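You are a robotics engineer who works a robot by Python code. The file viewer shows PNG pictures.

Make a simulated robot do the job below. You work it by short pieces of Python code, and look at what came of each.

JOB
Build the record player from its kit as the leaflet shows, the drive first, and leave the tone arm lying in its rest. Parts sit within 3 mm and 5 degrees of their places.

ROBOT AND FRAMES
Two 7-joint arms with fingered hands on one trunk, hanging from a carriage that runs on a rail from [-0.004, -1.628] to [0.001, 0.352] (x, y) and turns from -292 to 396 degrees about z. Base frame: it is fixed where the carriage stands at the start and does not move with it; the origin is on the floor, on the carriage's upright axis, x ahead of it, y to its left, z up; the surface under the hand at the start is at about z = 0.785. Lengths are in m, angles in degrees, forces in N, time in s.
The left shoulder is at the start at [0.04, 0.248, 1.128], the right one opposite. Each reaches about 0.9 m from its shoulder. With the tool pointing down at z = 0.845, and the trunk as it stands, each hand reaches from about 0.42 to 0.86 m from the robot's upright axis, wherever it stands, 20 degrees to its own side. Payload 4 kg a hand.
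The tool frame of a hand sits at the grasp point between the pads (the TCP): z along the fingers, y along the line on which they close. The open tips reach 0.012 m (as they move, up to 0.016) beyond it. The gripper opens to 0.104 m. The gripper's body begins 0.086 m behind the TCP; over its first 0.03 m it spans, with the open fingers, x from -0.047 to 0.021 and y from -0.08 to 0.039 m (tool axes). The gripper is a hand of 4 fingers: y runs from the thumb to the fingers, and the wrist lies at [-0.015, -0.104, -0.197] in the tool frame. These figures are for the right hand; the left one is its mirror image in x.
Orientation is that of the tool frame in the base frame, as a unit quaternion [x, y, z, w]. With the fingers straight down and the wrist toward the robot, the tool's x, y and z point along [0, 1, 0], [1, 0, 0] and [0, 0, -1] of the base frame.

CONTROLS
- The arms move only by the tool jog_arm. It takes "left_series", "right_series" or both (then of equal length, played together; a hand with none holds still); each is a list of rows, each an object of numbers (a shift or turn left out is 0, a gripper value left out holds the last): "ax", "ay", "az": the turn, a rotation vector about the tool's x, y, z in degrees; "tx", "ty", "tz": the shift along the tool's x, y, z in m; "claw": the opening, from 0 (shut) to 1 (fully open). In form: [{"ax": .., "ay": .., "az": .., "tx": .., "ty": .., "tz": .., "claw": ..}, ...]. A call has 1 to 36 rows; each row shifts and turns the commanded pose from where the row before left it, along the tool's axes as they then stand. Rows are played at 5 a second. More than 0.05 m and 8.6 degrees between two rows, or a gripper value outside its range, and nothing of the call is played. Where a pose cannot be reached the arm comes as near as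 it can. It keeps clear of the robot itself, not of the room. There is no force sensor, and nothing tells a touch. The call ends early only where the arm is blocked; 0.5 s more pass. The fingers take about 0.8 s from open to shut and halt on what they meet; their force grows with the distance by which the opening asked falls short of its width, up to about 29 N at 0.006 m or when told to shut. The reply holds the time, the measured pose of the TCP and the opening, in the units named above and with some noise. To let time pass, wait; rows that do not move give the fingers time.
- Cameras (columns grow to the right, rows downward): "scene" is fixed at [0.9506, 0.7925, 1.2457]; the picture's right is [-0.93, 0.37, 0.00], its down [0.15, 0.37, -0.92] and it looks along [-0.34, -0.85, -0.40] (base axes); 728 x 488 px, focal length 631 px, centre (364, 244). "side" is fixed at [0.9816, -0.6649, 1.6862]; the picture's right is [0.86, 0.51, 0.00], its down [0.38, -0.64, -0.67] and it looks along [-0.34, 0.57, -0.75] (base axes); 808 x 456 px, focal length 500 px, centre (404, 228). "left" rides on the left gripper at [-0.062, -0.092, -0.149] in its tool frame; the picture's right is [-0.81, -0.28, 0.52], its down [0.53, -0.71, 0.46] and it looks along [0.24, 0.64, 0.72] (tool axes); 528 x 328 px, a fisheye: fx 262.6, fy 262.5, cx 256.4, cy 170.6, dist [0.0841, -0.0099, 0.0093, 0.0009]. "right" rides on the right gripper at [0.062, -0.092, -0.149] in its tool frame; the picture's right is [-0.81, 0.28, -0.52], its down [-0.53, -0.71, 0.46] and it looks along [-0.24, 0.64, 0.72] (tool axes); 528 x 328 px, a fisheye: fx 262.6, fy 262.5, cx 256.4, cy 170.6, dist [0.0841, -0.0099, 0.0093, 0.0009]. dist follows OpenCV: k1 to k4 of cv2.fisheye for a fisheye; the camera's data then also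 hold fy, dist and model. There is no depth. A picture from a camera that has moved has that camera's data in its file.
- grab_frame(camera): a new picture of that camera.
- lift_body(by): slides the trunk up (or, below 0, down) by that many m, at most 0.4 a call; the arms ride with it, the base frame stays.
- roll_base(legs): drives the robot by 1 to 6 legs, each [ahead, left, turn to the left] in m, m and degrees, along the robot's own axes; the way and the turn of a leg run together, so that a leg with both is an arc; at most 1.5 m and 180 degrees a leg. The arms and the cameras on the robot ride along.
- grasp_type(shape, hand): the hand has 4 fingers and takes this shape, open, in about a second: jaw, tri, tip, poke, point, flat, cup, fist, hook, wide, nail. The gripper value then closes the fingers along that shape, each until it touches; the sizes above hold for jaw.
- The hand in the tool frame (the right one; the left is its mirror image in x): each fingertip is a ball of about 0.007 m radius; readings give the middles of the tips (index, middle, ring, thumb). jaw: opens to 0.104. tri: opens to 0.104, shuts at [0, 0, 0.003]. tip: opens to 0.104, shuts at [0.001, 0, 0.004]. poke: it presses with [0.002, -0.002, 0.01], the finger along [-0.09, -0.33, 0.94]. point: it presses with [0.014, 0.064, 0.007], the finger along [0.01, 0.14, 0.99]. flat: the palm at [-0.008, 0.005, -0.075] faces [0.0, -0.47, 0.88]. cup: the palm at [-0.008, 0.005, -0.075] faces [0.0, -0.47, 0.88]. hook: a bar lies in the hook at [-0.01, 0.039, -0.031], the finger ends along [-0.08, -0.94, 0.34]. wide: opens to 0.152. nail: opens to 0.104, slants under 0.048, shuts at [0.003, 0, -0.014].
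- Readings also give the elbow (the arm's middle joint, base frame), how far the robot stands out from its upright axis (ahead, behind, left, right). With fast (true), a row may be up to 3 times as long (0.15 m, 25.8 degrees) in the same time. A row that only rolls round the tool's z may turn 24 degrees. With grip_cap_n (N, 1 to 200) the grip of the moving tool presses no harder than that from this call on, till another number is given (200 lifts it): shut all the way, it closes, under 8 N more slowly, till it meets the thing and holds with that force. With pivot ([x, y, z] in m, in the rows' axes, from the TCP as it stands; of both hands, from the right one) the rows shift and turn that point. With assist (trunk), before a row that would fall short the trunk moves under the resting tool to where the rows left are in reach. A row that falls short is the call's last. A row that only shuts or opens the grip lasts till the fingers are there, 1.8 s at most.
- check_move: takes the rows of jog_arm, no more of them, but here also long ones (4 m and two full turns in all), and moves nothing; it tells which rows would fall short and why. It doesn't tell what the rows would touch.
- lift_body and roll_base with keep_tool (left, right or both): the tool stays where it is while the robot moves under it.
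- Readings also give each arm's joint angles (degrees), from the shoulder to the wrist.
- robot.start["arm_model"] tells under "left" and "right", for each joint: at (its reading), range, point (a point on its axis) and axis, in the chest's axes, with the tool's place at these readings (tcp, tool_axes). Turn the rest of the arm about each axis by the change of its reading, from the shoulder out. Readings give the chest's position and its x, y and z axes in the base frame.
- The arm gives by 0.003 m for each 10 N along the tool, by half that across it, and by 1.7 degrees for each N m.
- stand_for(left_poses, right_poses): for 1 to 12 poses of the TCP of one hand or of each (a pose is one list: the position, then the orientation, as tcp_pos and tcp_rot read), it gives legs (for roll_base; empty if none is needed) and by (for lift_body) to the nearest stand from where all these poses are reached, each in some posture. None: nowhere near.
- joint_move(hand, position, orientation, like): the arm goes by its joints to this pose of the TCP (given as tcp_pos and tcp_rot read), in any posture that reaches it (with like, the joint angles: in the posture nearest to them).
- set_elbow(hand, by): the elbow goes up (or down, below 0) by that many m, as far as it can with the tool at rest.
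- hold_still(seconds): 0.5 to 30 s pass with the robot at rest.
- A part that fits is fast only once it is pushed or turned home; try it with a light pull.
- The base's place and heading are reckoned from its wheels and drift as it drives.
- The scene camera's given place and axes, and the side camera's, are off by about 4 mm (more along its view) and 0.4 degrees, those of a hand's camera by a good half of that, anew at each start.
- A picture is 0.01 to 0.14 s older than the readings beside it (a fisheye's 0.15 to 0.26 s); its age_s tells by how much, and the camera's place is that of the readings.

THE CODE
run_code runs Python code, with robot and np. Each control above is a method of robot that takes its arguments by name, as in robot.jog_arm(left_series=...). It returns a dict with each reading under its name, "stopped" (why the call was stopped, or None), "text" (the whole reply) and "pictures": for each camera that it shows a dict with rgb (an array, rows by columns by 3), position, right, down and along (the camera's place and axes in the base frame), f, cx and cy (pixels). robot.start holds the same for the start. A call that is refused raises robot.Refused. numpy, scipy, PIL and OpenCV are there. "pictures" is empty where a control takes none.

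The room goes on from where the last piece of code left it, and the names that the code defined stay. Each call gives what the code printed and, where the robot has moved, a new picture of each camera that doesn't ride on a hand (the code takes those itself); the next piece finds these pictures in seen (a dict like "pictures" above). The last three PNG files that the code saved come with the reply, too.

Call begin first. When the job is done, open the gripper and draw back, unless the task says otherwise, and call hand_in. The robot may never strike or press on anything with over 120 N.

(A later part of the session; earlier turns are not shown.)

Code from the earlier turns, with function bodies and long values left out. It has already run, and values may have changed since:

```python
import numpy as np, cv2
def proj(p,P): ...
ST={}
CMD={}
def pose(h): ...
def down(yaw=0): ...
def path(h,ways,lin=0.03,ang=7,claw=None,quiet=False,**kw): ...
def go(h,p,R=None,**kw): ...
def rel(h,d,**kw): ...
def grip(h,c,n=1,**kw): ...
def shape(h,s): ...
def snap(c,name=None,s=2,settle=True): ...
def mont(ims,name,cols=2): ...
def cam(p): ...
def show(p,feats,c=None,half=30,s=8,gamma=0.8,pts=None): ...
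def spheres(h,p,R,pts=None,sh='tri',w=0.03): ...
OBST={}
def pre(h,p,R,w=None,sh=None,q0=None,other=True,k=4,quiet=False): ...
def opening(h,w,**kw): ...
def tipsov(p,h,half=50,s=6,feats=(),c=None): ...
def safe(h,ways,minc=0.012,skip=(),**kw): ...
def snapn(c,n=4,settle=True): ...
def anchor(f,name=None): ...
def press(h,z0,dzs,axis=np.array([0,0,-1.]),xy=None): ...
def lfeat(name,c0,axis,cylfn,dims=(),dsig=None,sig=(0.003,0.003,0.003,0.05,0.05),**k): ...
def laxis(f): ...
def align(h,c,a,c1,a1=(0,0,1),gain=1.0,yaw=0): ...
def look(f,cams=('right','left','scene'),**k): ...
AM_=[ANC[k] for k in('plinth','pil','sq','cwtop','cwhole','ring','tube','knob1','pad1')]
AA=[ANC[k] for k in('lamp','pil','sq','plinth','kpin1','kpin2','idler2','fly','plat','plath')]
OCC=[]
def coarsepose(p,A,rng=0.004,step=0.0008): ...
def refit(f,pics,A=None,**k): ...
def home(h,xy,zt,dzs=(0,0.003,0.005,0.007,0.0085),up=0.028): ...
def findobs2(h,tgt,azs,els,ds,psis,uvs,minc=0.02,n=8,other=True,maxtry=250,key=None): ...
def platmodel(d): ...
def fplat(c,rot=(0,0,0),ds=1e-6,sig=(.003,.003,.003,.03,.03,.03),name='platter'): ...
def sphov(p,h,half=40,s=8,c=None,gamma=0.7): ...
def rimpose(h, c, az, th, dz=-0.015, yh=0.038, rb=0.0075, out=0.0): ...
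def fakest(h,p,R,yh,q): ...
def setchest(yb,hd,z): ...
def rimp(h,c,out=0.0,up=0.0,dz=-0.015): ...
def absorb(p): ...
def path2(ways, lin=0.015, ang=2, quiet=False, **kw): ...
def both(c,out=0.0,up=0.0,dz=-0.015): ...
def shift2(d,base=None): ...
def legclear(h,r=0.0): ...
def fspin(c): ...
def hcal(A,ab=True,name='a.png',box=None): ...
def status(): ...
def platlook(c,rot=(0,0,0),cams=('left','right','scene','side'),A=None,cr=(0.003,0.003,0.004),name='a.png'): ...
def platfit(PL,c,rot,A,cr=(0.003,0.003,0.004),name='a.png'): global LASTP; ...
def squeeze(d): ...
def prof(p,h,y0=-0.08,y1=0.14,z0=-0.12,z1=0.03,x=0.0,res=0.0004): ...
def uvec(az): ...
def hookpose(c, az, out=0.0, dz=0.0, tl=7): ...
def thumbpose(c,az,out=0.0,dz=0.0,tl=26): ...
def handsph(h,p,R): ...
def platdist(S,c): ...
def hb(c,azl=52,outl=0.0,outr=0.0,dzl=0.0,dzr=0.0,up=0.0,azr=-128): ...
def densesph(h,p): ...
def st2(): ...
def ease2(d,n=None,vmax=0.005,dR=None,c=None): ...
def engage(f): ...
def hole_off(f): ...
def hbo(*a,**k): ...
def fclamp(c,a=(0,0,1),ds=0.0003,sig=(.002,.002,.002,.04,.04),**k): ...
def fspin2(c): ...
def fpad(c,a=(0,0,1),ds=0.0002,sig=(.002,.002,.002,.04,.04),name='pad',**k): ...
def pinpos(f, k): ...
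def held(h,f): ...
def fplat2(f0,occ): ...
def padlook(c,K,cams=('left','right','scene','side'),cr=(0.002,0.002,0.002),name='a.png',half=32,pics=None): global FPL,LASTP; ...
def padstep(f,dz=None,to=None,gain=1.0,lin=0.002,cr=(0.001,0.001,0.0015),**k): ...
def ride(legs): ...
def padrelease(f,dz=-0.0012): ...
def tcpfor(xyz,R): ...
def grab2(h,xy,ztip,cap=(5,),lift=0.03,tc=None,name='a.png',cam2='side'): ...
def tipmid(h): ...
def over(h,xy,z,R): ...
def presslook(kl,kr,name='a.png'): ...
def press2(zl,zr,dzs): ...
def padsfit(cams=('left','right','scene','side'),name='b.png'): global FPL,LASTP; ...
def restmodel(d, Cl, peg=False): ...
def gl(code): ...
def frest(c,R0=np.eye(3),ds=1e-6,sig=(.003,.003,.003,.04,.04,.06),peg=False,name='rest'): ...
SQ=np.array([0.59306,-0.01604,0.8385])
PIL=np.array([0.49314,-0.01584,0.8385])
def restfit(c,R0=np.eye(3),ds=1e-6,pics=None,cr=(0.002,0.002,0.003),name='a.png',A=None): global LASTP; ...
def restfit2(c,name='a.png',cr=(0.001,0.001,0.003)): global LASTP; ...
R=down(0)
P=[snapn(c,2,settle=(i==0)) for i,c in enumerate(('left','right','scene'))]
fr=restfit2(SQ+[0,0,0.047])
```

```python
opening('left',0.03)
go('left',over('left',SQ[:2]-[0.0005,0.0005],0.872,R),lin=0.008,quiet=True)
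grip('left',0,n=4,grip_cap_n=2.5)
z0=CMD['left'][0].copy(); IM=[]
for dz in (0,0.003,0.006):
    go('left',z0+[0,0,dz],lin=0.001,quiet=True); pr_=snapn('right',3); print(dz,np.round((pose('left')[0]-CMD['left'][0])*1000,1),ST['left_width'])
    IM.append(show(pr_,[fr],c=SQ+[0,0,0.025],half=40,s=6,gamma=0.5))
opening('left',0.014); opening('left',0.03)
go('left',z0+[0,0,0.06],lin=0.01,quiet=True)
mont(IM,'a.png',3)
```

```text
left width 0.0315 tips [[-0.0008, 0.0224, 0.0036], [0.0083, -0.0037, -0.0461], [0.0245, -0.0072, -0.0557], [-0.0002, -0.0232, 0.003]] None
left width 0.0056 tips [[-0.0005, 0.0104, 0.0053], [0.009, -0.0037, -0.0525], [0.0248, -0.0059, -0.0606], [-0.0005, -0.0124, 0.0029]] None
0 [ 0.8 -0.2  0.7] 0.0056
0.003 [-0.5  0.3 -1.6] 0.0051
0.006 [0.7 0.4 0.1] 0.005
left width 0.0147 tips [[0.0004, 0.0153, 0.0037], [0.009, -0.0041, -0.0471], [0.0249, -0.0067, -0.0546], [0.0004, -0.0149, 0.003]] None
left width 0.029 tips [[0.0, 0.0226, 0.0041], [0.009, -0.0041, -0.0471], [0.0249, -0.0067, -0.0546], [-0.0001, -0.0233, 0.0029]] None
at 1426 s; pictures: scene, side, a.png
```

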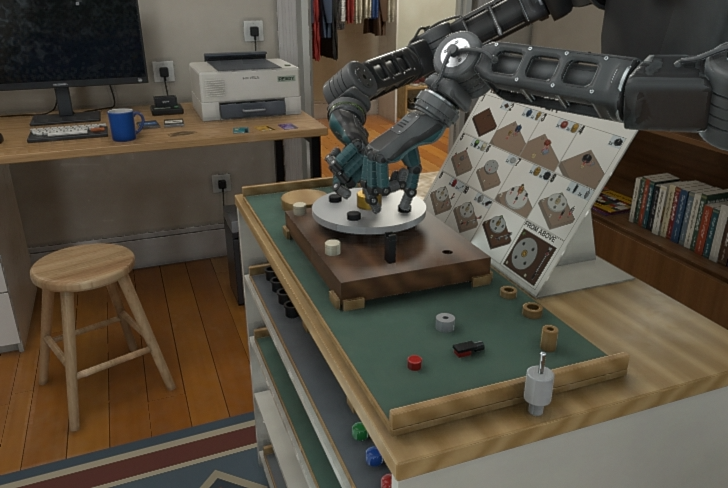

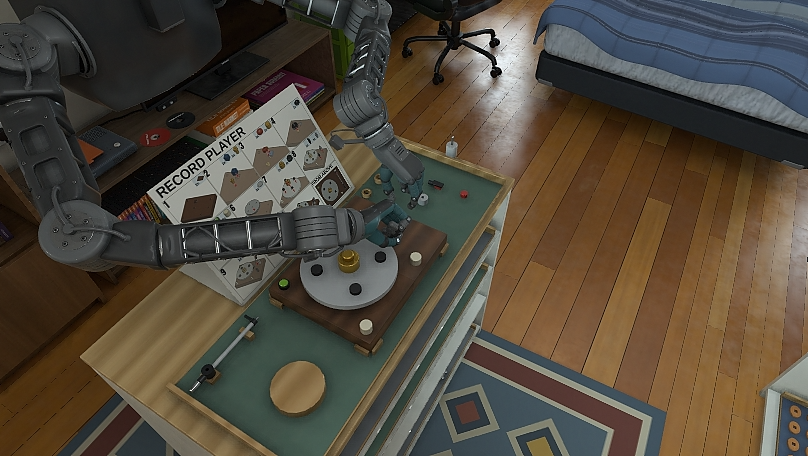

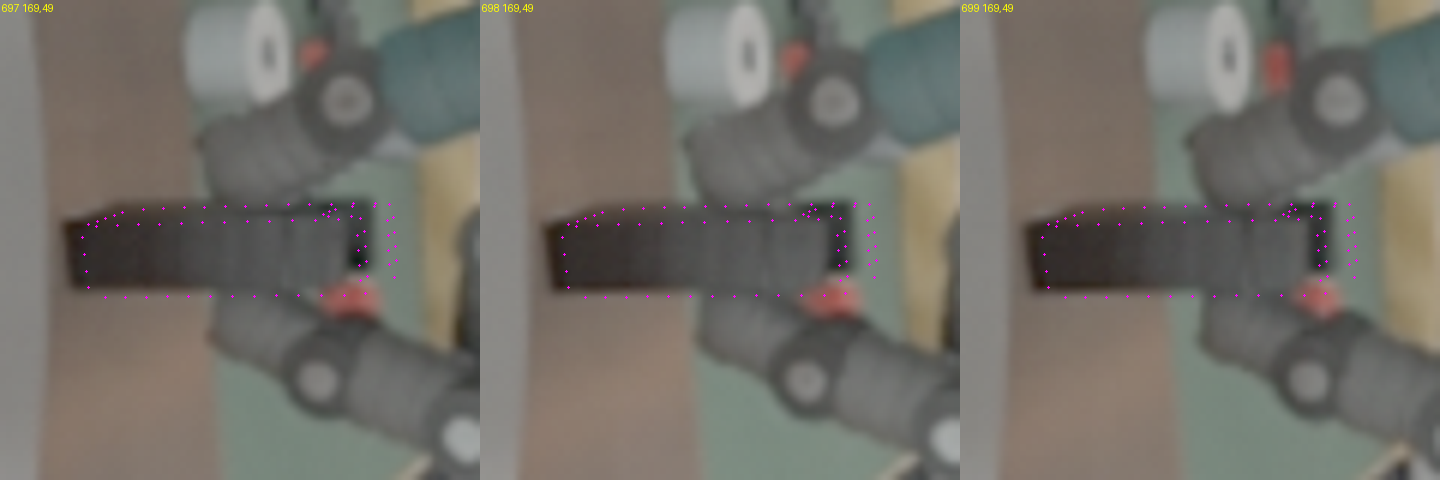

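```python
safe('left',[([0.59,0.05,0.945],down(-15)),([0.57,0.22,0.945],down(-45))],minc=0.02,lin=0.03,ang=5)
shape('left','tri'); opening('left',0.06); opening('left',0.046)
R=down(-45)
safe('left',[([0.5543,0.3157,0.93],R),([0.5543,0.3157,0.885],R,0.012)],minc=0.006,lin=0.02)
PILD=[0.015,0.035,0.008,0.018,0.003,0.027]  # body r,h; peg r,h; pin r,h
def fpil(c,a=(0,0,1),ds=1e-6,sig=(.003,.003,.003,.04,.04),peg=True,name='pillar'):
    return lfeat(name,c,a,lambda d:[(d[0],-d[1],0),(d[4],0,d[5])]+([(d[2],-d[1]-d[3],-d[1])] if peg else []),dims=PILD,dsig=[ds]*6,sig=sig)
OCC[:]=[]
fp=fpil([0.5543,0.3157,0.8385],ds=0.001)
look(fp,cams=('left','scene','side'),A=AM_,cr=(0.002,0.002,0.002),half=64,c=[0.5543,0.3157,0.828])
```

```text
path left ikerr 0.0000 [ 62.  65. -70.  96.  90. -50. -21.] rest 39, other 57, plinth 84, platter 86
left p [0.5719 0.2187 0.9445] err mm [ 1.9 -1.3 -0.5] rot [-0.3 -0.2  0.4] w 0.029 elb [0.1864, 0.4485, 1.1809] J [61.4, 65.1, -70.3, 96.0, 90.1, -49.1, -20.6] chz 1.2482
left tri 0.1 [[-0.0085, 0.0578, 0.0024], [0.0084, 0.0541, 0.0043], [0.0249, -0.0067, -0.0546], [0.0001, -0.0599, 0.0025]] None
left width 0.0611 tips [[-0.0076, 0.0378, 0.0034], [0.0086, 0.0371, 0.004], [0.0249, -0.0067, -0.0546], [-0.0002, -0.0379, 0.0025]] None
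left width 0.0465 tips [[-0.0081, 0.0305, 0.0042], [0.0088, 0.0308, 0.0039], [0.0253, -0.0072, -0.0558], [0.0003, -0.0312, 0.0035]] None
path left ikerr 0.0000 [ 54.  70. -69.  86. 104. -45. -42.] pillarpin 24, pillar 38, rail 62, mat 78
left p [0.555  0.3137 0.8846] err mm [ 0.7 -2.  -0.4] rot [-0.3 -0.1  0.3] w 0.0465 elb [0.1568, 0.4612, 1.1787] J [53.4, 69.8, -69.4, 86.4, 103.6, -44.4, -42.1] chz 1.2516
coarse [-0.7  0.   0.7]
pillar [554.23 316.12 838.52] axis [0.002  0.0014 1.    ] dims [15.18 33.4   8.35 18.09  2.78 25.84] n [73, 96, 70]
dpose [('left', [1.0, -0.0, 0.2, -2.4, -1.5, 4.6])]
at 1435 s; pictures: scene, side, a.png
```

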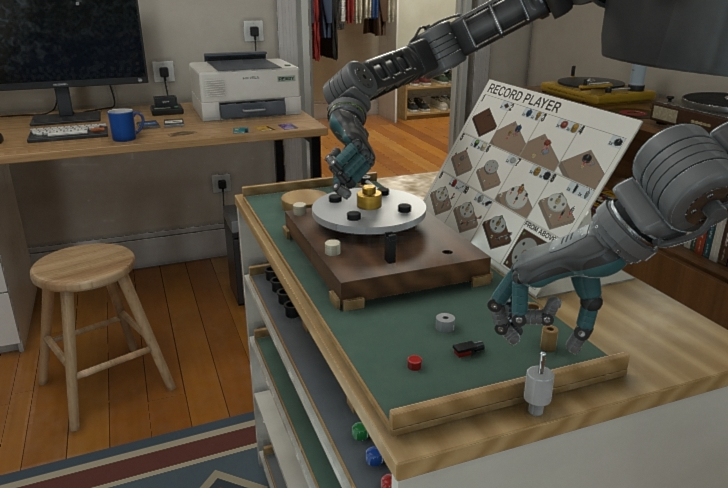

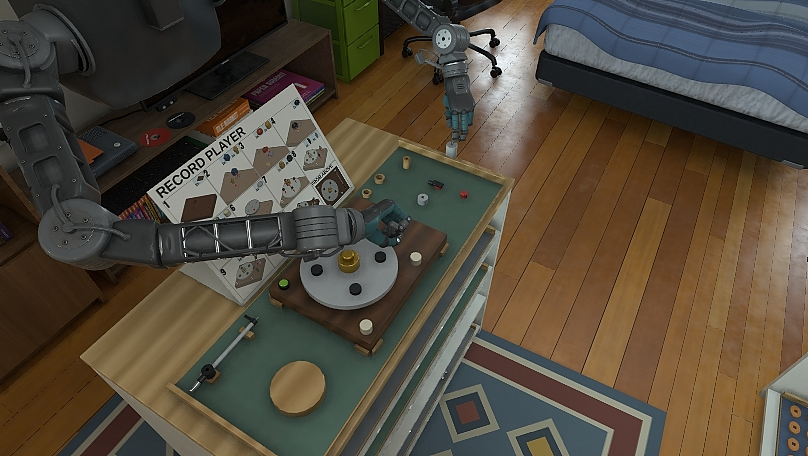

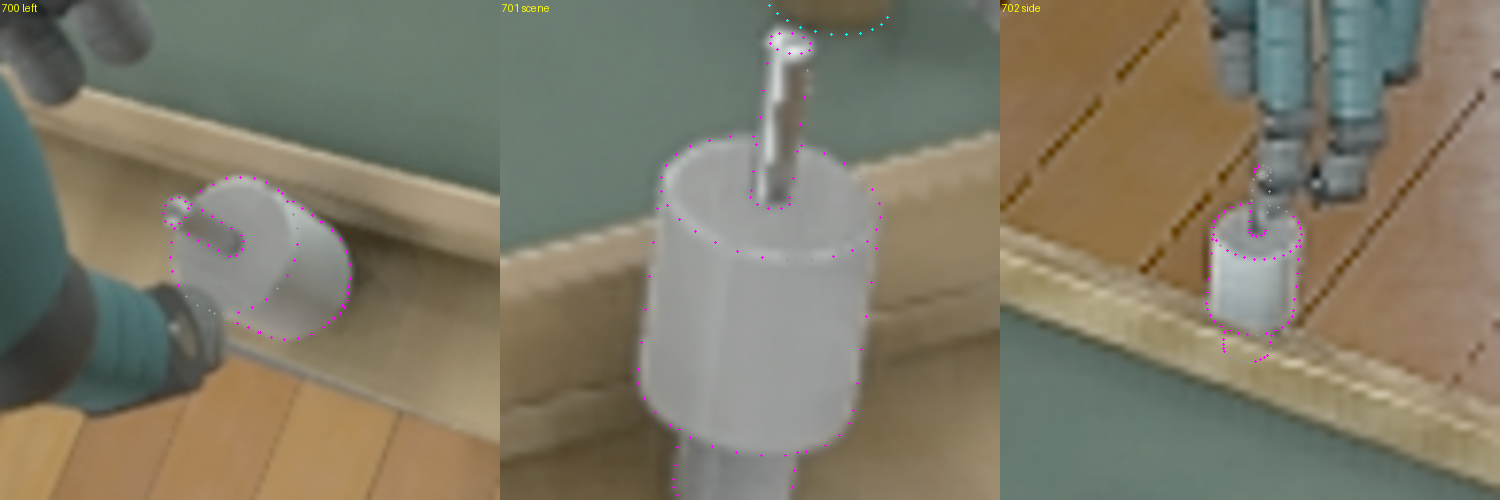

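```python
PILD=[0.0151,0.0336,0.0080,0.0188,0.0029,0.026]
absorb(LASTP[0]); R=CMD['left'][1]
del OBST['pillar'],OBST['pillarpin']
tp=np.array([0.5542,0.3161,0.832])
path('left',[(np.r_[tp[:2],0.885],None),(tp+[0,0,0.012],None,0.008),(tp,None,0.004)])
fp=fpil([0.5542,0.3161,0.8385])
look(fp,cams=('left','scene','side'),A=AM_,cr=(0.002,0.002,0.001),half=64,c=[0.5543,0.3157,0.828])
print('pillar in tool',np.round((CMD['left'][1].T@(fp.x[:3]-CMD['left'][0]-LASTP[0]['dpose'][:3]))*1000,1))
```

```text
left p [0.5529 0.3157 0.8308] err mm [-1.3 -0.4 -1.2] rot [-0.1 -0.2  0. ] w 0.0465 elb [0.1628, 0.4539, 1.1544] J [48.6, 66.2, -69.5, 81.2, 105.0, -40.3, -47.4] chz 1.2516
coarse [-0.7  0.   0.7]
pillar [553.63 315.86 838.74] axis [-0.0078 -0.0012  1.    ] dims [15.1 33.6  8.  18.8  2.9 26. ] n [69, 71, 40]
dpose [('left', [-0.8, 0.5, -0.6, 0.3, -1.5, 0.6])]
pillar in tool [-0.4  0.7 -7.4]
at 1438 s; pictures: scene, side, a.png
```

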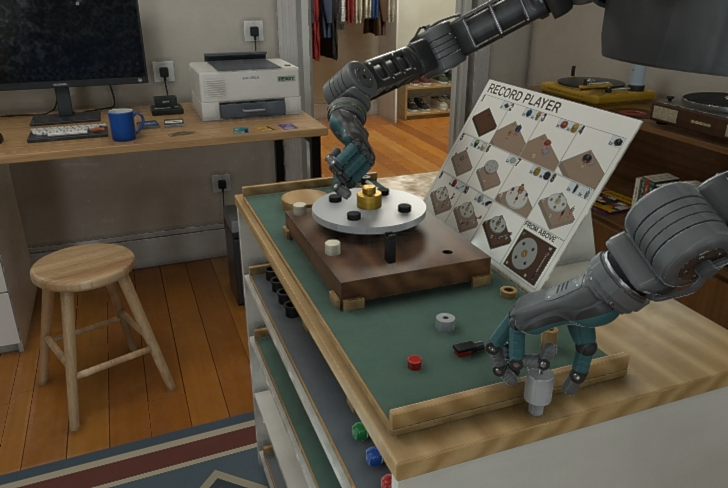

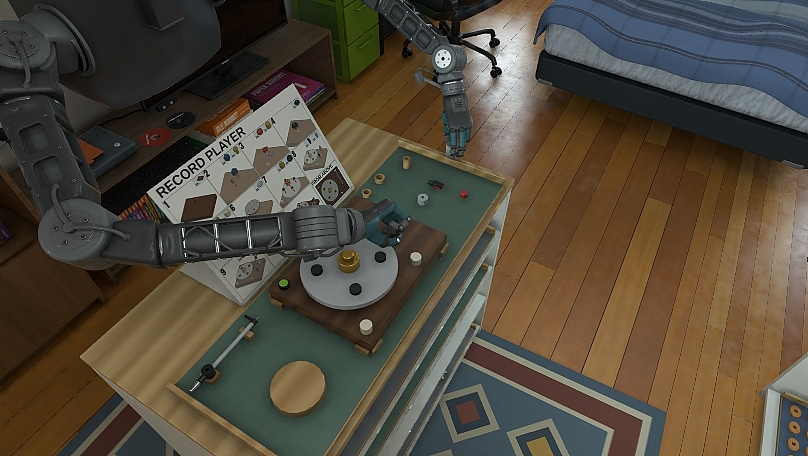

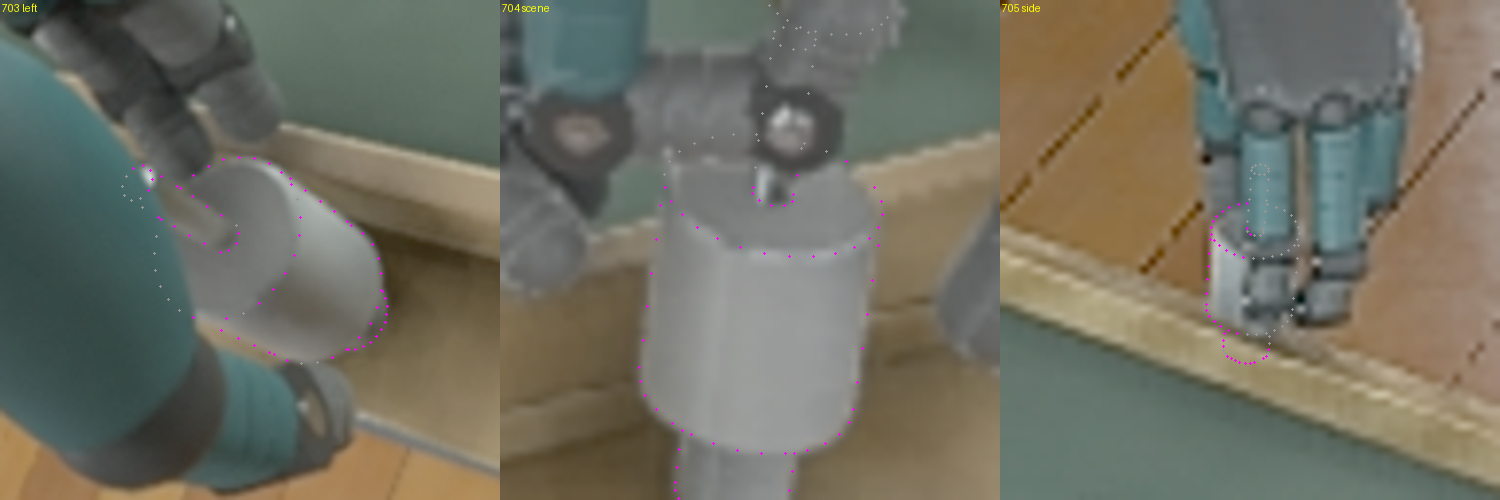

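```python
opening('left',0.036)
grip('left',0,n=4,grip_cap_n=3); grip('left',0,n=3,grip_cap_n=9)
path('left',[(tp+[0,0,0.006],None,0.003),(tp+[0,0,0.045],None,0.008)])
fp=fpil([0.5542,0.3161,0.8385+0.045],sig=(.003,.003,.003,.08,.08))
look(fp,cams=('left','scene','side'),A=AM_,cr=(0.003,0.003,0.002),half=64,c=[0.5543,0.3157,0.87]); print(ST['left_fingertips'],held('left',fp))
```

```text
left width 0.037 tips [[-0.0084, 0.0255, 0.0039], [0.0092, 0.0264, 0.0039], [0.025, -0.0069, -0.0549], [0.0, -0.0258, 0.0023]] None
left width 0.0223 tips [[-0.0092, 0.0168, 0.0036], [0.0087, 0.0175, 0.0048], [0.025, -0.0072, -0.0591], [0.0002, -0.0223, 0.0029]] None
left width 0.0212 tips [[-0.0092, 0.0168, 0.0036], [0.0092, 0.0176, 0.0037], [0.0248, -0.005, -0.0632], [-0.0002, -0.0212, 0.0039]] None
left p [0.552  0.3155 0.8769] err mm [-2.2 -0.6 -0.1] rot [-0.  -0.1  0.1] w 0.0207 elb [0.1582, 0.465, 1.1752] J [54.5, 70.1, -71.7, 86.3, 104.5, -43.3, -42.8] chz 1.2489
coarse [-0.7  0.   0.7]
pillar [553.01 316.27 884.25] axis [-0.0171  0.0019  0.9999] dims [15.1 33.6  8.  18.8  2.9 26. ] n [55, 64, 51]
dpose [('left', [-0.8, 0.6, 0.1, 0.2, -1.3, 0.9])]
[[-0.0092, 0.0168, 0.0036], [0.0092, 0.0176, 0.0037], [0.0248, -0.005, -0.0648], [-0.0002, -0.0212, 0.0039]] [-0.0007 -0.0009 -0.0072]
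at 1444 s; pictures: scene, side, a.png
```

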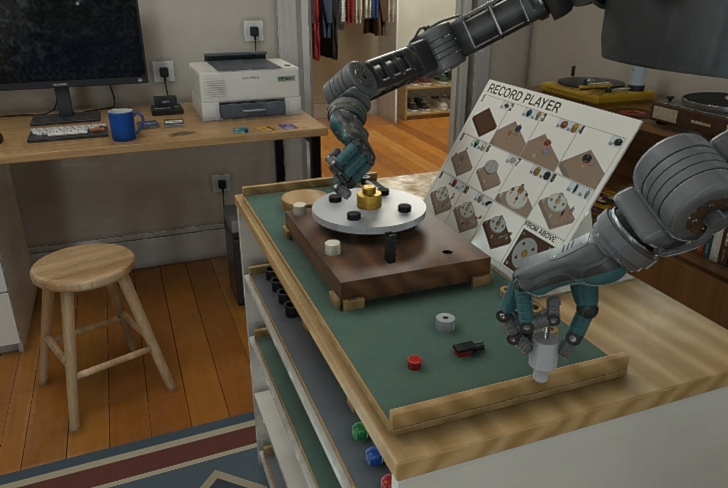

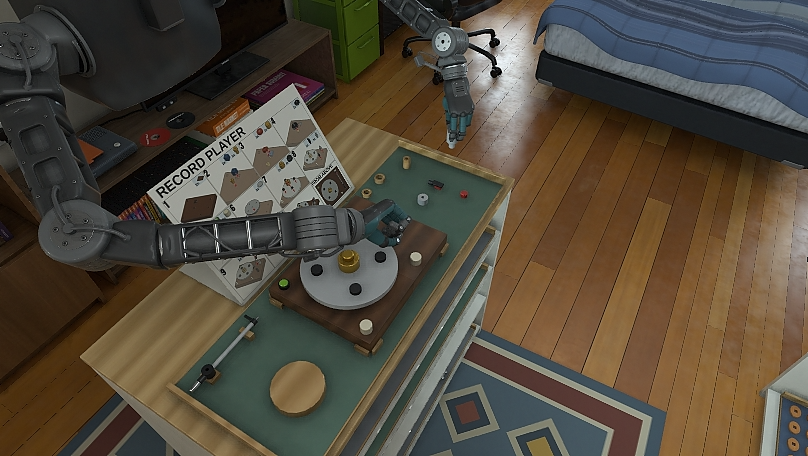

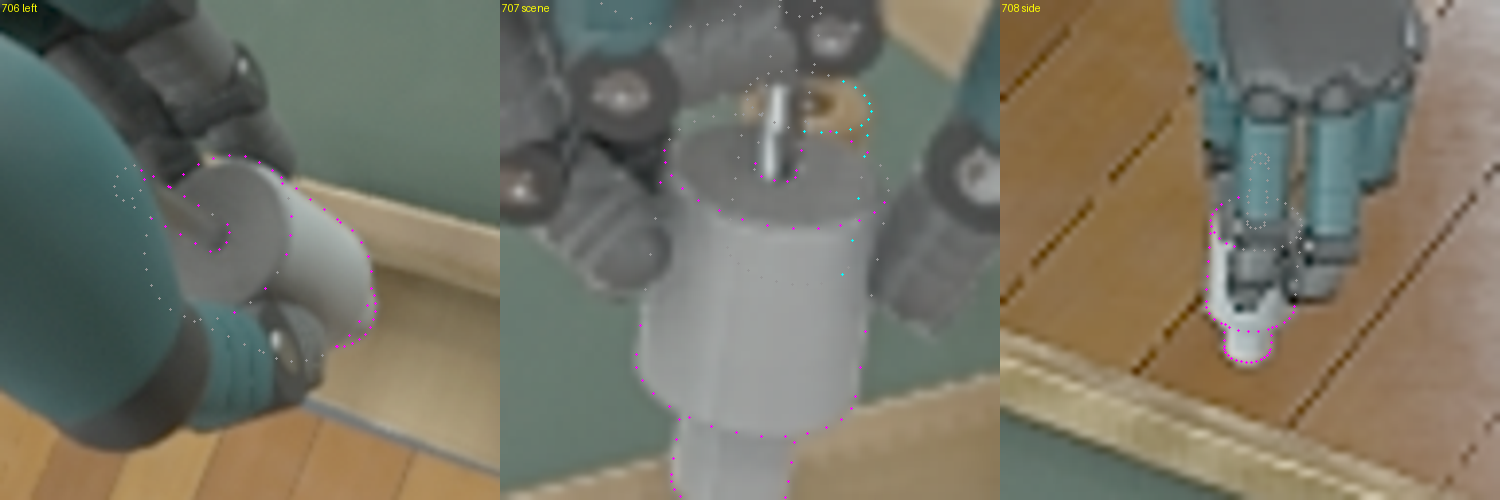

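```python
HOFF=held('left',fp); R=down(-45)
safe('left',[([0.552,0.316,0.905],R),([0.52,0.10,0.905],R)],minc=0.02,lin=0.015)
s,c_=pre('left',[PIL[0],PIL[1],0.866],R,other=False); s2,_=pre('left',[PIL[0],PIL[1],0.905],R,other=False)
O=np.r_[spheres('left',np.array([PIL[0],PIL[1],0.866]),R,s[3],'tri',0.046),spheres('left',np.array([PIL[0],PIL[1],0.905]),R,s2[3],'tri',0.046)]
OB=findobs2('right',PIL+[0,0,0.015],[-115,-100,-85,-70,-55],[22,28,35],[0.2,0.24,0.28],[-60,-40,-20,0],[(330,170),(300,110),(400,140),(260,80),(200,90)],minc=0.022,n=10,other=O,maxtry=200)
```

```text
path left ikerr 0.0000 [ 59.  59. -76. 109.  67. -46.   6.] rail 58, mat 75, plinth 76, tube 82
left p [0.5182 0.0996 0.9038] err mm [-1.8 -0.4 -1.2] rot [ 0.   0.3 -0.1] w 0.0218 elb [0.2081, 0.43, 1.1512] J [58.7, 58.8, -75.7, 109.3, 67.4, -46.6, 5.9] chz 1.2489
pre left [ 54.  43. -78. 109.  48. -51.  24.] err 0.0000 0.0 | plinth 16, platter 34, rest 46, mat 59
pre left [ 58.  45. -77. 112.  51. -55.  24.] err 0.0000 0.0 | platter 53, plinth 55, rest 62, padK1 74
34
0 (-100, 22, 0.28, (200, 90), -60) [ 0.5613 -0.1317  0.9296] [ 47.  47. -68. 103.  95. -24. -99.] clampA 25, other 38, padK1 41
1 (-85, 22, 0.28, (200, 90), -60) [ 0.5889 -0.1102  0.9296] [  46.   36.  -59.   86.  113.  -45. -126.] clampA 24, other 34, padK1 47
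2 (-70, 22, 0.28, (200, 90), -40) [ 0.6196 -0.0914  0.9002] [  57.   19.  -61.   54.  117.  -68. -125.] padK0 22, clampA 28, platter 30
3 (-70, 22, 0.28, (200, 90), -60) [ 0.6101 -0.0821  0.9296] [  53.   24.  -57.   65.  118.  -65. -141.] other 35, leaf 36, clampA 39
4 (-55, 22, 0.28, (200, 90), -60) [ 0.6233 -0.0496  0.9296] [  63.    6.  -57.   32.  117.  -86. -158.] other 34, leaf 41, platter 51
5 (-55, 22, 0.28, (260, 80), -60) [ 0.6331 -0.0538  0.9078] [  61.   12.  -62.   45.  112.  -75. -160.] platter 27, leaf 31, padK0 32
6 (-100, 28, 0.28, (200, 90), -60) [ 0.5627 -0.1234  0.9399] [ 50.  45. -68. 104.  81. -30. -84.] other 30, clampA 39, padK1 52
7 (-85, 28, 0.28, (200, 90), -60) [ 0.5882 -0.1017  0.9399] [  53.   37.  -65.   89.  106.  -44. -117.] other 27, clampA 40, padK1 58
8 (-70, 28, 0.28, (200, 90), -40) [ 0.6177 -0.0862  0.9119] [  60.   21.  -65.   60.  113.  -66. -119.] padK0 37, other 39, clampA 39
9 (-70, 28, 0.28, (200, 90), -60) [ 0.6072 -0.0741  0.9399] [  56.   25.  -62.   70.  114.  -62. -135.] other 28, leaf 49, clampA 54
at 1448 s; pictures: scene, side
```

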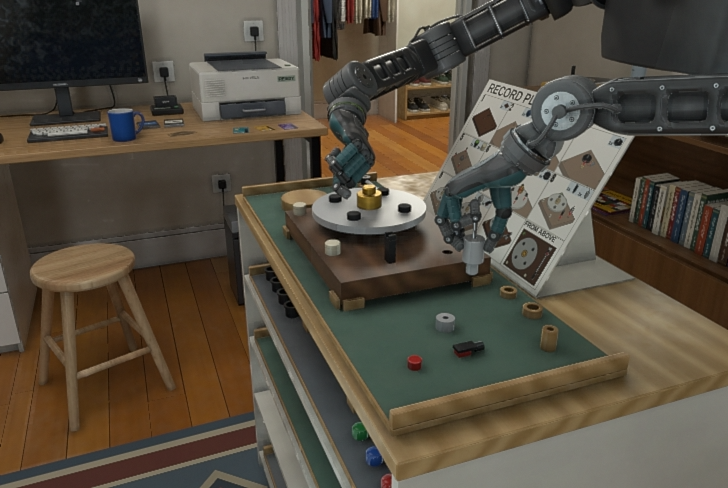

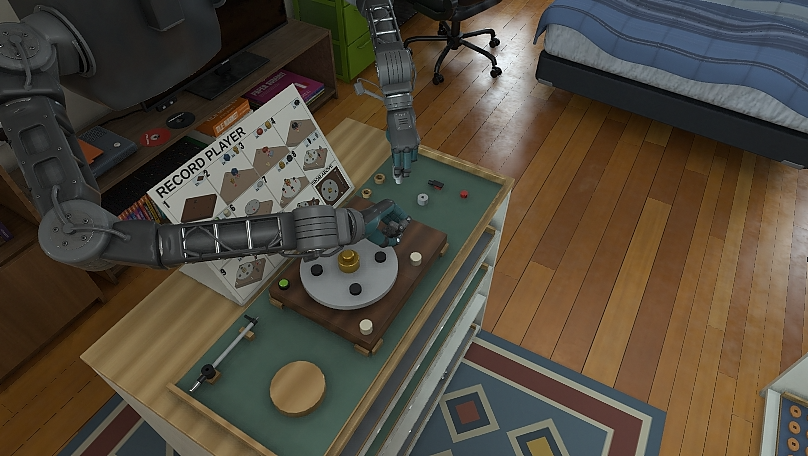

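```python
HH=PILD[1]+PILD[3]
tgt=PIL+[0,0,HH+0.012]-R@HOFF
safe('left',[([tgt[0],tgt[1],0.905],R),(tgt,R,0.005)],minc=0.02,lin=0.012)
print(proj(cam(snap('right')),np.array([PIL,PIL+[0,0,0.06]])))
fr_=frest(fr.x[:3]); fr_.x[:]=fr.x; AR=anchor(fr_,'Arest')
AP=[a for a in AA if a.name!='Asq']
OCC[:]=[(0.5636,-0.1783,0.103,0.858,0.874)]
fp=fpil(CMD['left'][0]+R@HOFF,ds=0.0003,sig=(.003,.003,.003,.05,.05))
look(fp,cams=('left','right','scene'),A=AP,cr=(0.003,0.003,0.002),half=50,c=PIL+[0,0,0.03]); print('bottom-target',(fp.x[:3]-laxis(fp)*(fp.x[6]+fp.x[8])-PIL)*1000)
```

```text
path left ikerr 0.0000 [ 58.  44. -78. 111.  51. -53.  24.] plinth 46, platter 46, rest 56, padK1 70
left p [ 0.4929 -0.0172  0.8951] err mm [-1.4 -1.2 -0.6] rot [-0.1  0.3 -0.2] w 0.0207 elb [0.254, 0.374, 1.1221] J [58.6, 44.7, -78.9, 111.4, 50.8, -53.0, 25.1] chz 1.2486
[[177.7323 -15.3639]
 [240.758  -24.9039]]
coarse [-1.4  0.  -1.4]
pillar [491.54 -16.04 901.42] axis [-0.0137 -0.003   0.9999] dims [14.92 33.77  7.92 18.89  2.79 25.96] n [52, 80]
dpose [('left', [-2.6, 0.4, -0.4, 2.9, 2.3, -2.1]), ('right', [0.3, 0.9, 2.9, 1.5, -0.3, -1.3])]
bottom-target [-0.8749 -0.0406 10.2659]
at 1452 s; pictures: scene, side, a.png
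```

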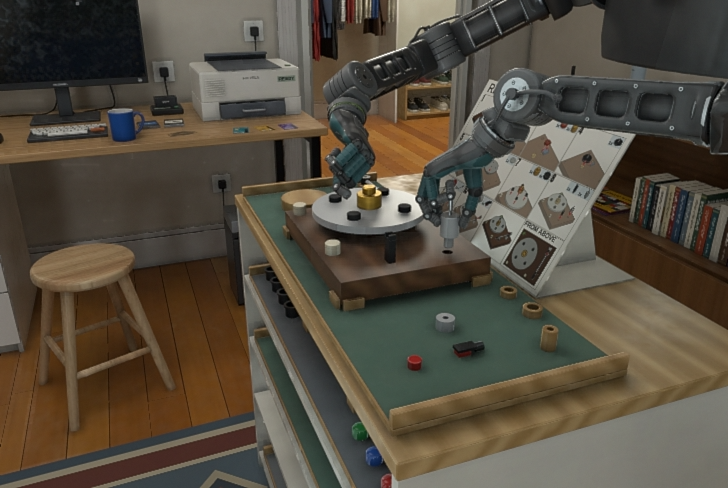

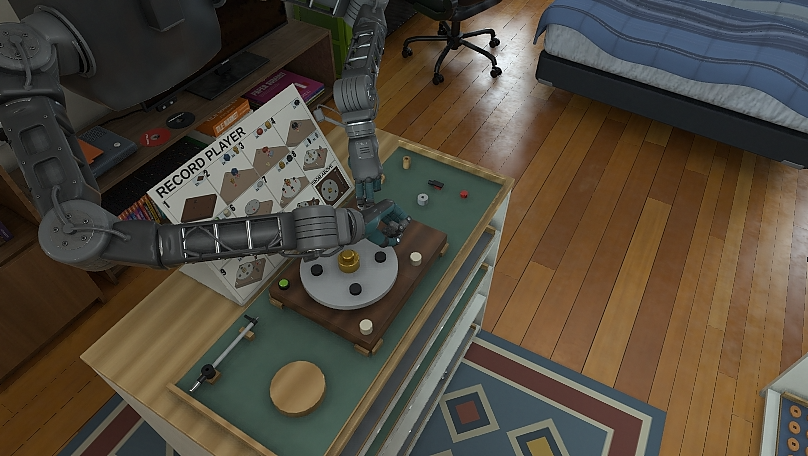

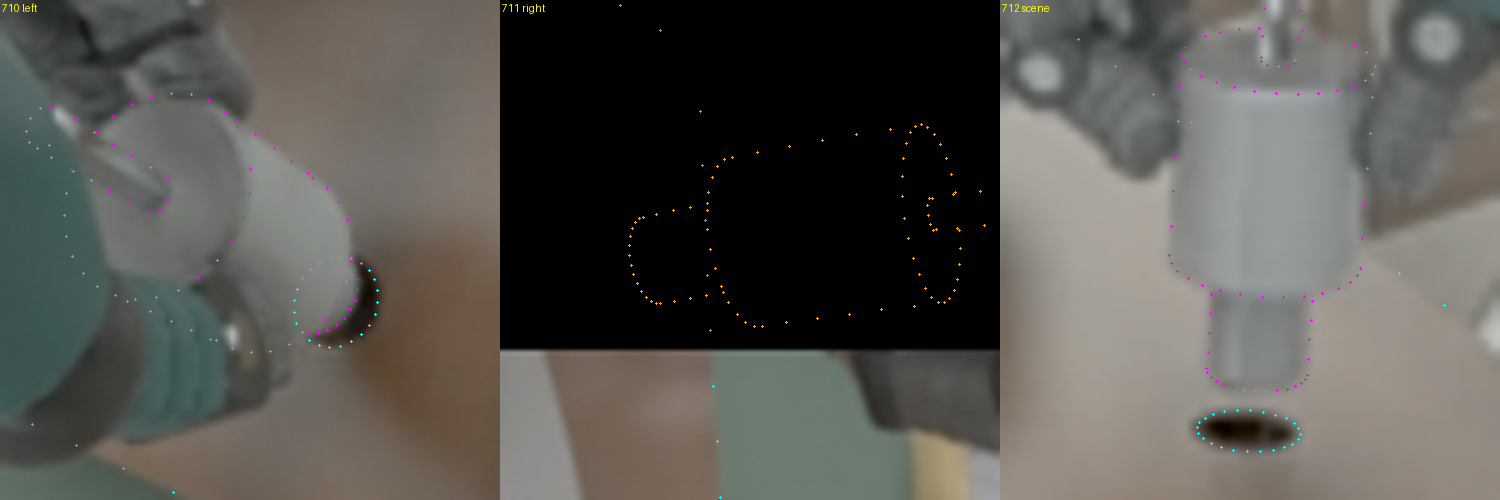

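```python
p_,R_=OB[8]
safe('right',[(p_+[0.01,0,0.02],R_),(p_,R_,0.01)],minc=0.022,lin=0.02,ang=4)
fp=fpil(fp.x[:3],laxis(fp),ds=0.0003,sig=(.003,.003,.003,.05,.05))
look(fp,cams=('left','right','scene'),A=AP,cr=(0.002,0.002,0.002),name=None); print('bottom-target',(fp.x[:3]-laxis(fp)*(fp.x[6]+fp.x[8])-PIL)*1000)
PILD=list(fp.x[5:]); HH=PILD[1]+PILD[3]
c1=PIL+[0,0,HH+0.007]
pn,Rn=align('left',fp.x[:3],laxis(fp),c1); go('left',pn,Rn,lin=0.002,quiet=True); rel('left',[0,0,-0.002],lin=0.001,quiet=True)
fp=fpil(c1-[0,0,0.002],sig=(.003,.003,.003,.03,.03))
look(fp,cams=('left','right','scene'),A=AP,cr=(0.002,0.002,0.002),half=50,c=PIL+[0,0,0.025]); print('bottom-target',(fp.x[:3]-laxis(fp)*HH-PIL)*1000)
```

```text
path right ikerr 0.0000 [  60.   21.  -65.   60.  114.  -65. -119.] padK0 37, clampA 39, platter 42, leaf 46
right p [ 0.6176 -0.0846  0.9121] err mm [-0.1  1.6  0.2] rot [0.2 0.2 0.3] w 0.0001 elb [0.3189, -0.4217, 1.1055] J [60.5, 21.4, -66.0, 60.2, 114.4, -65.4, -118.7] chz 1.2478
coarse [0. 0. 0.]
pillar [491.78 -15.9  901.62] axis [0.0104 0.0024 0.9999] dims [14.87 33.84  8.   19.02  2.81 25.79] n [51, 57, 83]
dpose [('left', [-2.6, 0.4, -0.4, 2.8, 2.2, -2.2]), ('right', [-0.1, 0.8, 2.3, 1.4, 0.5, 0.2])]
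bottom-target [-1.9099 -0.1918 10.2657]
coarse [ 0.   0.  -0.7]
pillar [493.41 -16.11 896.05] axis [-0.0006 -0.0016  1.    ] dims [14.87 33.84  7.99 19.02  2.81 25.79] n [51, 53, 79]
dpose [('left', [-2.0, 0.0, -1.0, 4.2, 2.4, -2.1]), ('right', [-0.1, 0.8, 2.4, 1.2, 0.3, 0.8])]
bottom-target [ 0.3015 -0.1894  4.6868]
at 1457 s; pictures: scene, side, a.png
```

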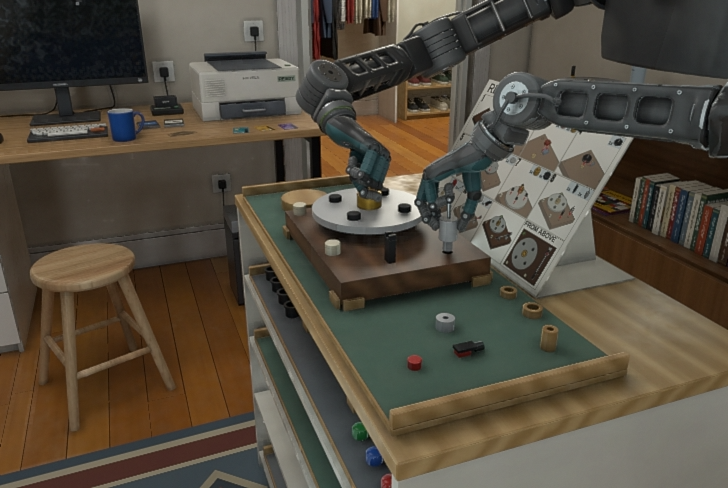

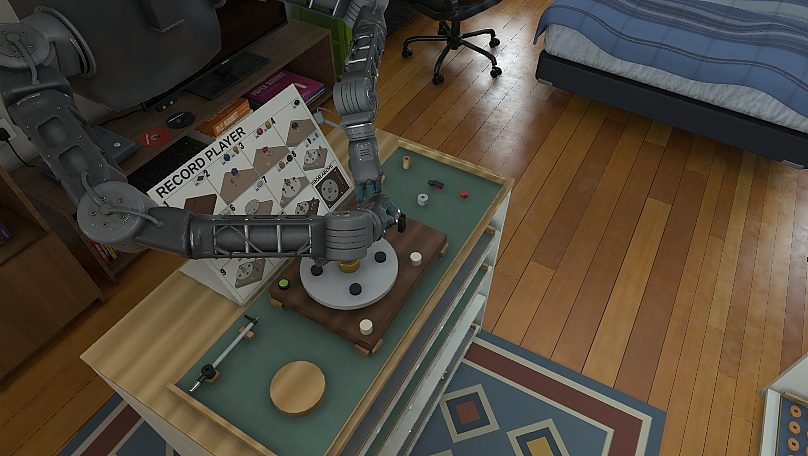

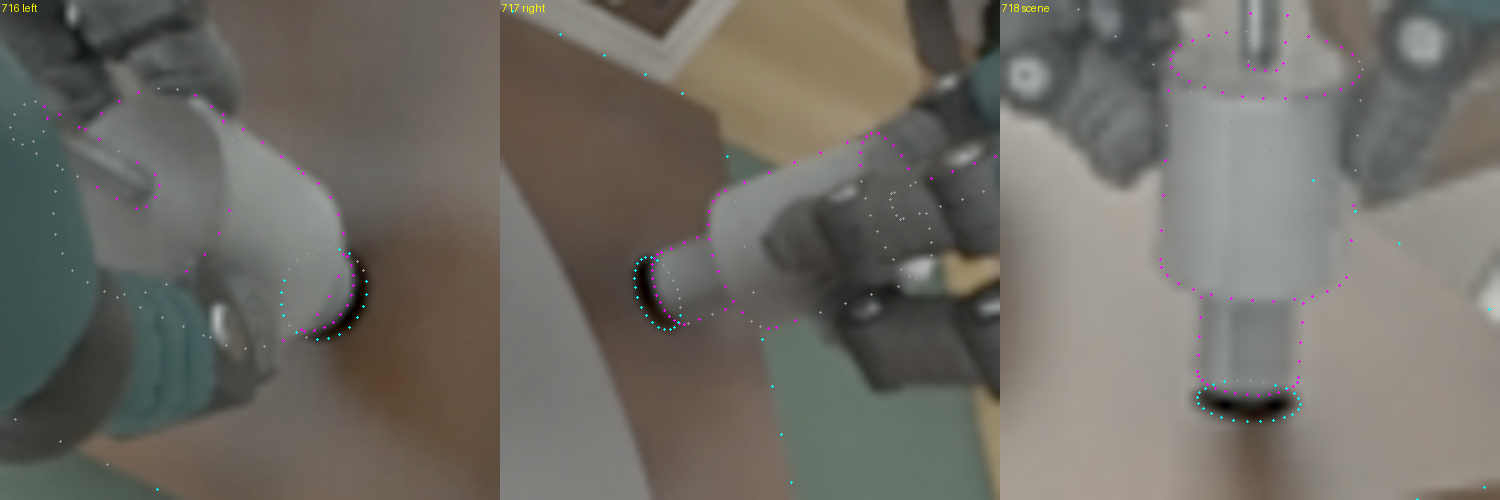

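```python
AN2=[a for a in AA if a.name not in('Asq','Apil')]
def pilstep(f,d,lin=0.001,cr=(0.0007,0.0007,0.003)):
    d=np.array(d,float); c=f.x[:3]+d
    if abs(d[:2]).max()>0: rel('left',[d[0],d[1],0],quiet=True)
    rel('left',[0,0,d[2]],lin=lin)
    g=fpil(c,sig=(.003,.003,.003,.03,.03),peg=False)
    look(g,cams=('left','right','scene'),A=AN2,cr=cr,half=50,c=c-[0,0,0.025]); print('bottom-target',(g.x[:3]-laxis(g)*HH-PIL)*1000,'shoulder',(g.x[2]-PILD[1]-PIL[2])*1000); return g
fp=pilstep(fp,[-0.0003,0.0001,-0.0072])
```

```text
left p [ 0.4942 -0.0163  0.8821] err mm [-1.2 -0.5 -1.1] rot [-0.   0.3 -0.1] w 0.0226 elb [0.2549, 0.3715, 1.118] J [57.6, 44.3, -79.4, 110.6, 48.9, -52.0, 25.3] chz 1.2478
coarse [0.  0.7 0.7]
pillar [493.2  -15.62 889.84] axis [ 0.011  -0.002   0.9999] dims [14.87 33.84  8.   19.02  2.81 25.79] n [42, 29, 63]
dpose [('left', [-2.2, 0.1, -0.6, 3.5, 2.5, -2.0]), ('right', [-0.0, 0.7, 2.4, 1.3, 0.5, 0.8])]
bottom-target [-0.525   0.3295 -1.5156] shoulder 17.504583692463328
at 1460 s; pictures: scene, side, a.png
```

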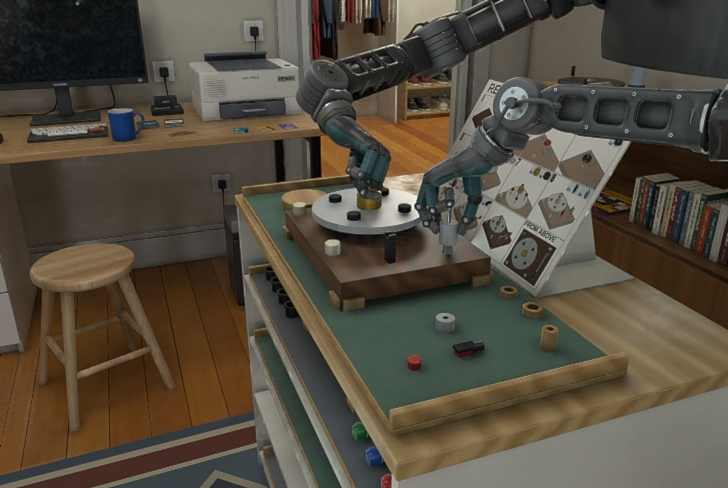

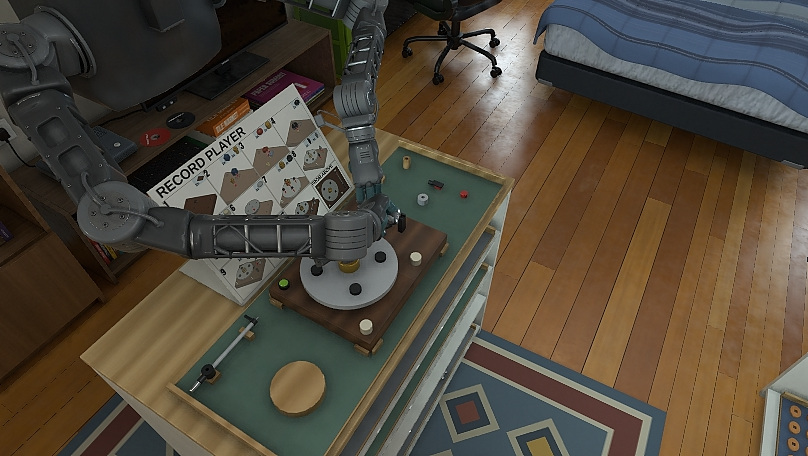

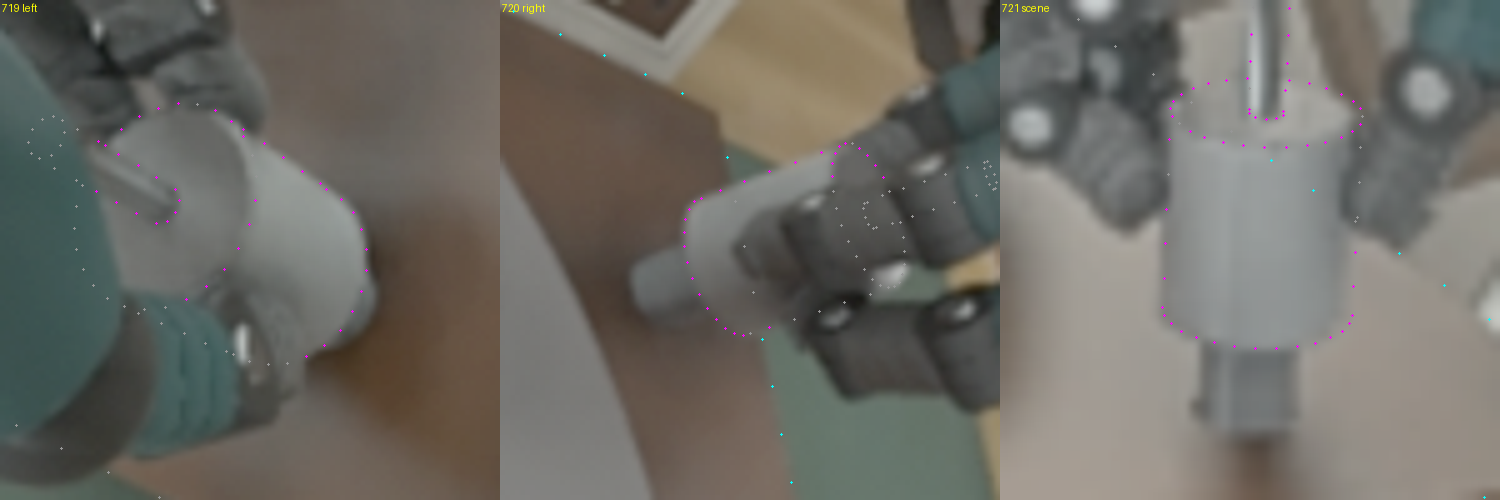

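```python
fp=pilstep(fp,[0,0,-0.007])
if fp.x[2]-PILD[1]-PIL[2]<0.0118: fp=pilstep(fp,[0,0,-(fp.x[2]-PILD[1]-PIL[2])])
```

```text
left p [ 0.4938 -0.0168  0.8753] err mm [-1.6 -1.  -0.9] rot [ 0.1  0.3 -0.2] w 0.0227 elb [0.2546, 0.3742, 1.1126] J [56.9, 44.1, -79.6, 109.9, 48.3, -51.3, 25.1] chz 1.2478
coarse [ 0.   0.  -0.7]
pillar [493.35 -15.69 882.78] axis [ 0.0146 -0.0057  0.9999] dims [14.87 33.84  8.   19.02  2.81 25.79] n [40, 24, 61]
dpose [('left', [-2.0, 0.1, -0.8, 3.8, 2.1, -1.5]), ('right', [-0.2, 0.5, 2.5, 1.6, -0.0, 0.5])]
bottom-target [-0.5591  0.4516 -8.5704] shoulder 10.446560303503327
left p [ 0.4936 -0.0159  0.8666] err mm [-1.8 -0.1  0.8] rot [ 0.1  0.2 -0.1] w 0.0227 elb [0.2554, 0.371, 1.1089] J [56.1, 43.7, -79.9, 109.1, 47.3, -50.4, 25.1] chz 1.2478
coarse [-0.7  0.   0.7]
pillar [492.61 -15.56 873.07] axis [-0.      0.0005  1.    ] dims [14.87 33.84  8.   19.02  2.81 25.79] n [39, 28, 64]
dpose [('left', [-2.1, 0.3, -0.1, 2.9, -0.2, -1.9]), ('right', [-0.1, 0.7, 2.5, 1.1, -0.1, 0.9])]
bottom-target [ -0.5292   0.2539 -18.29  ] shoulder 0.7333994556346646
at 1465 s; pictures: scene, side, a.png
```

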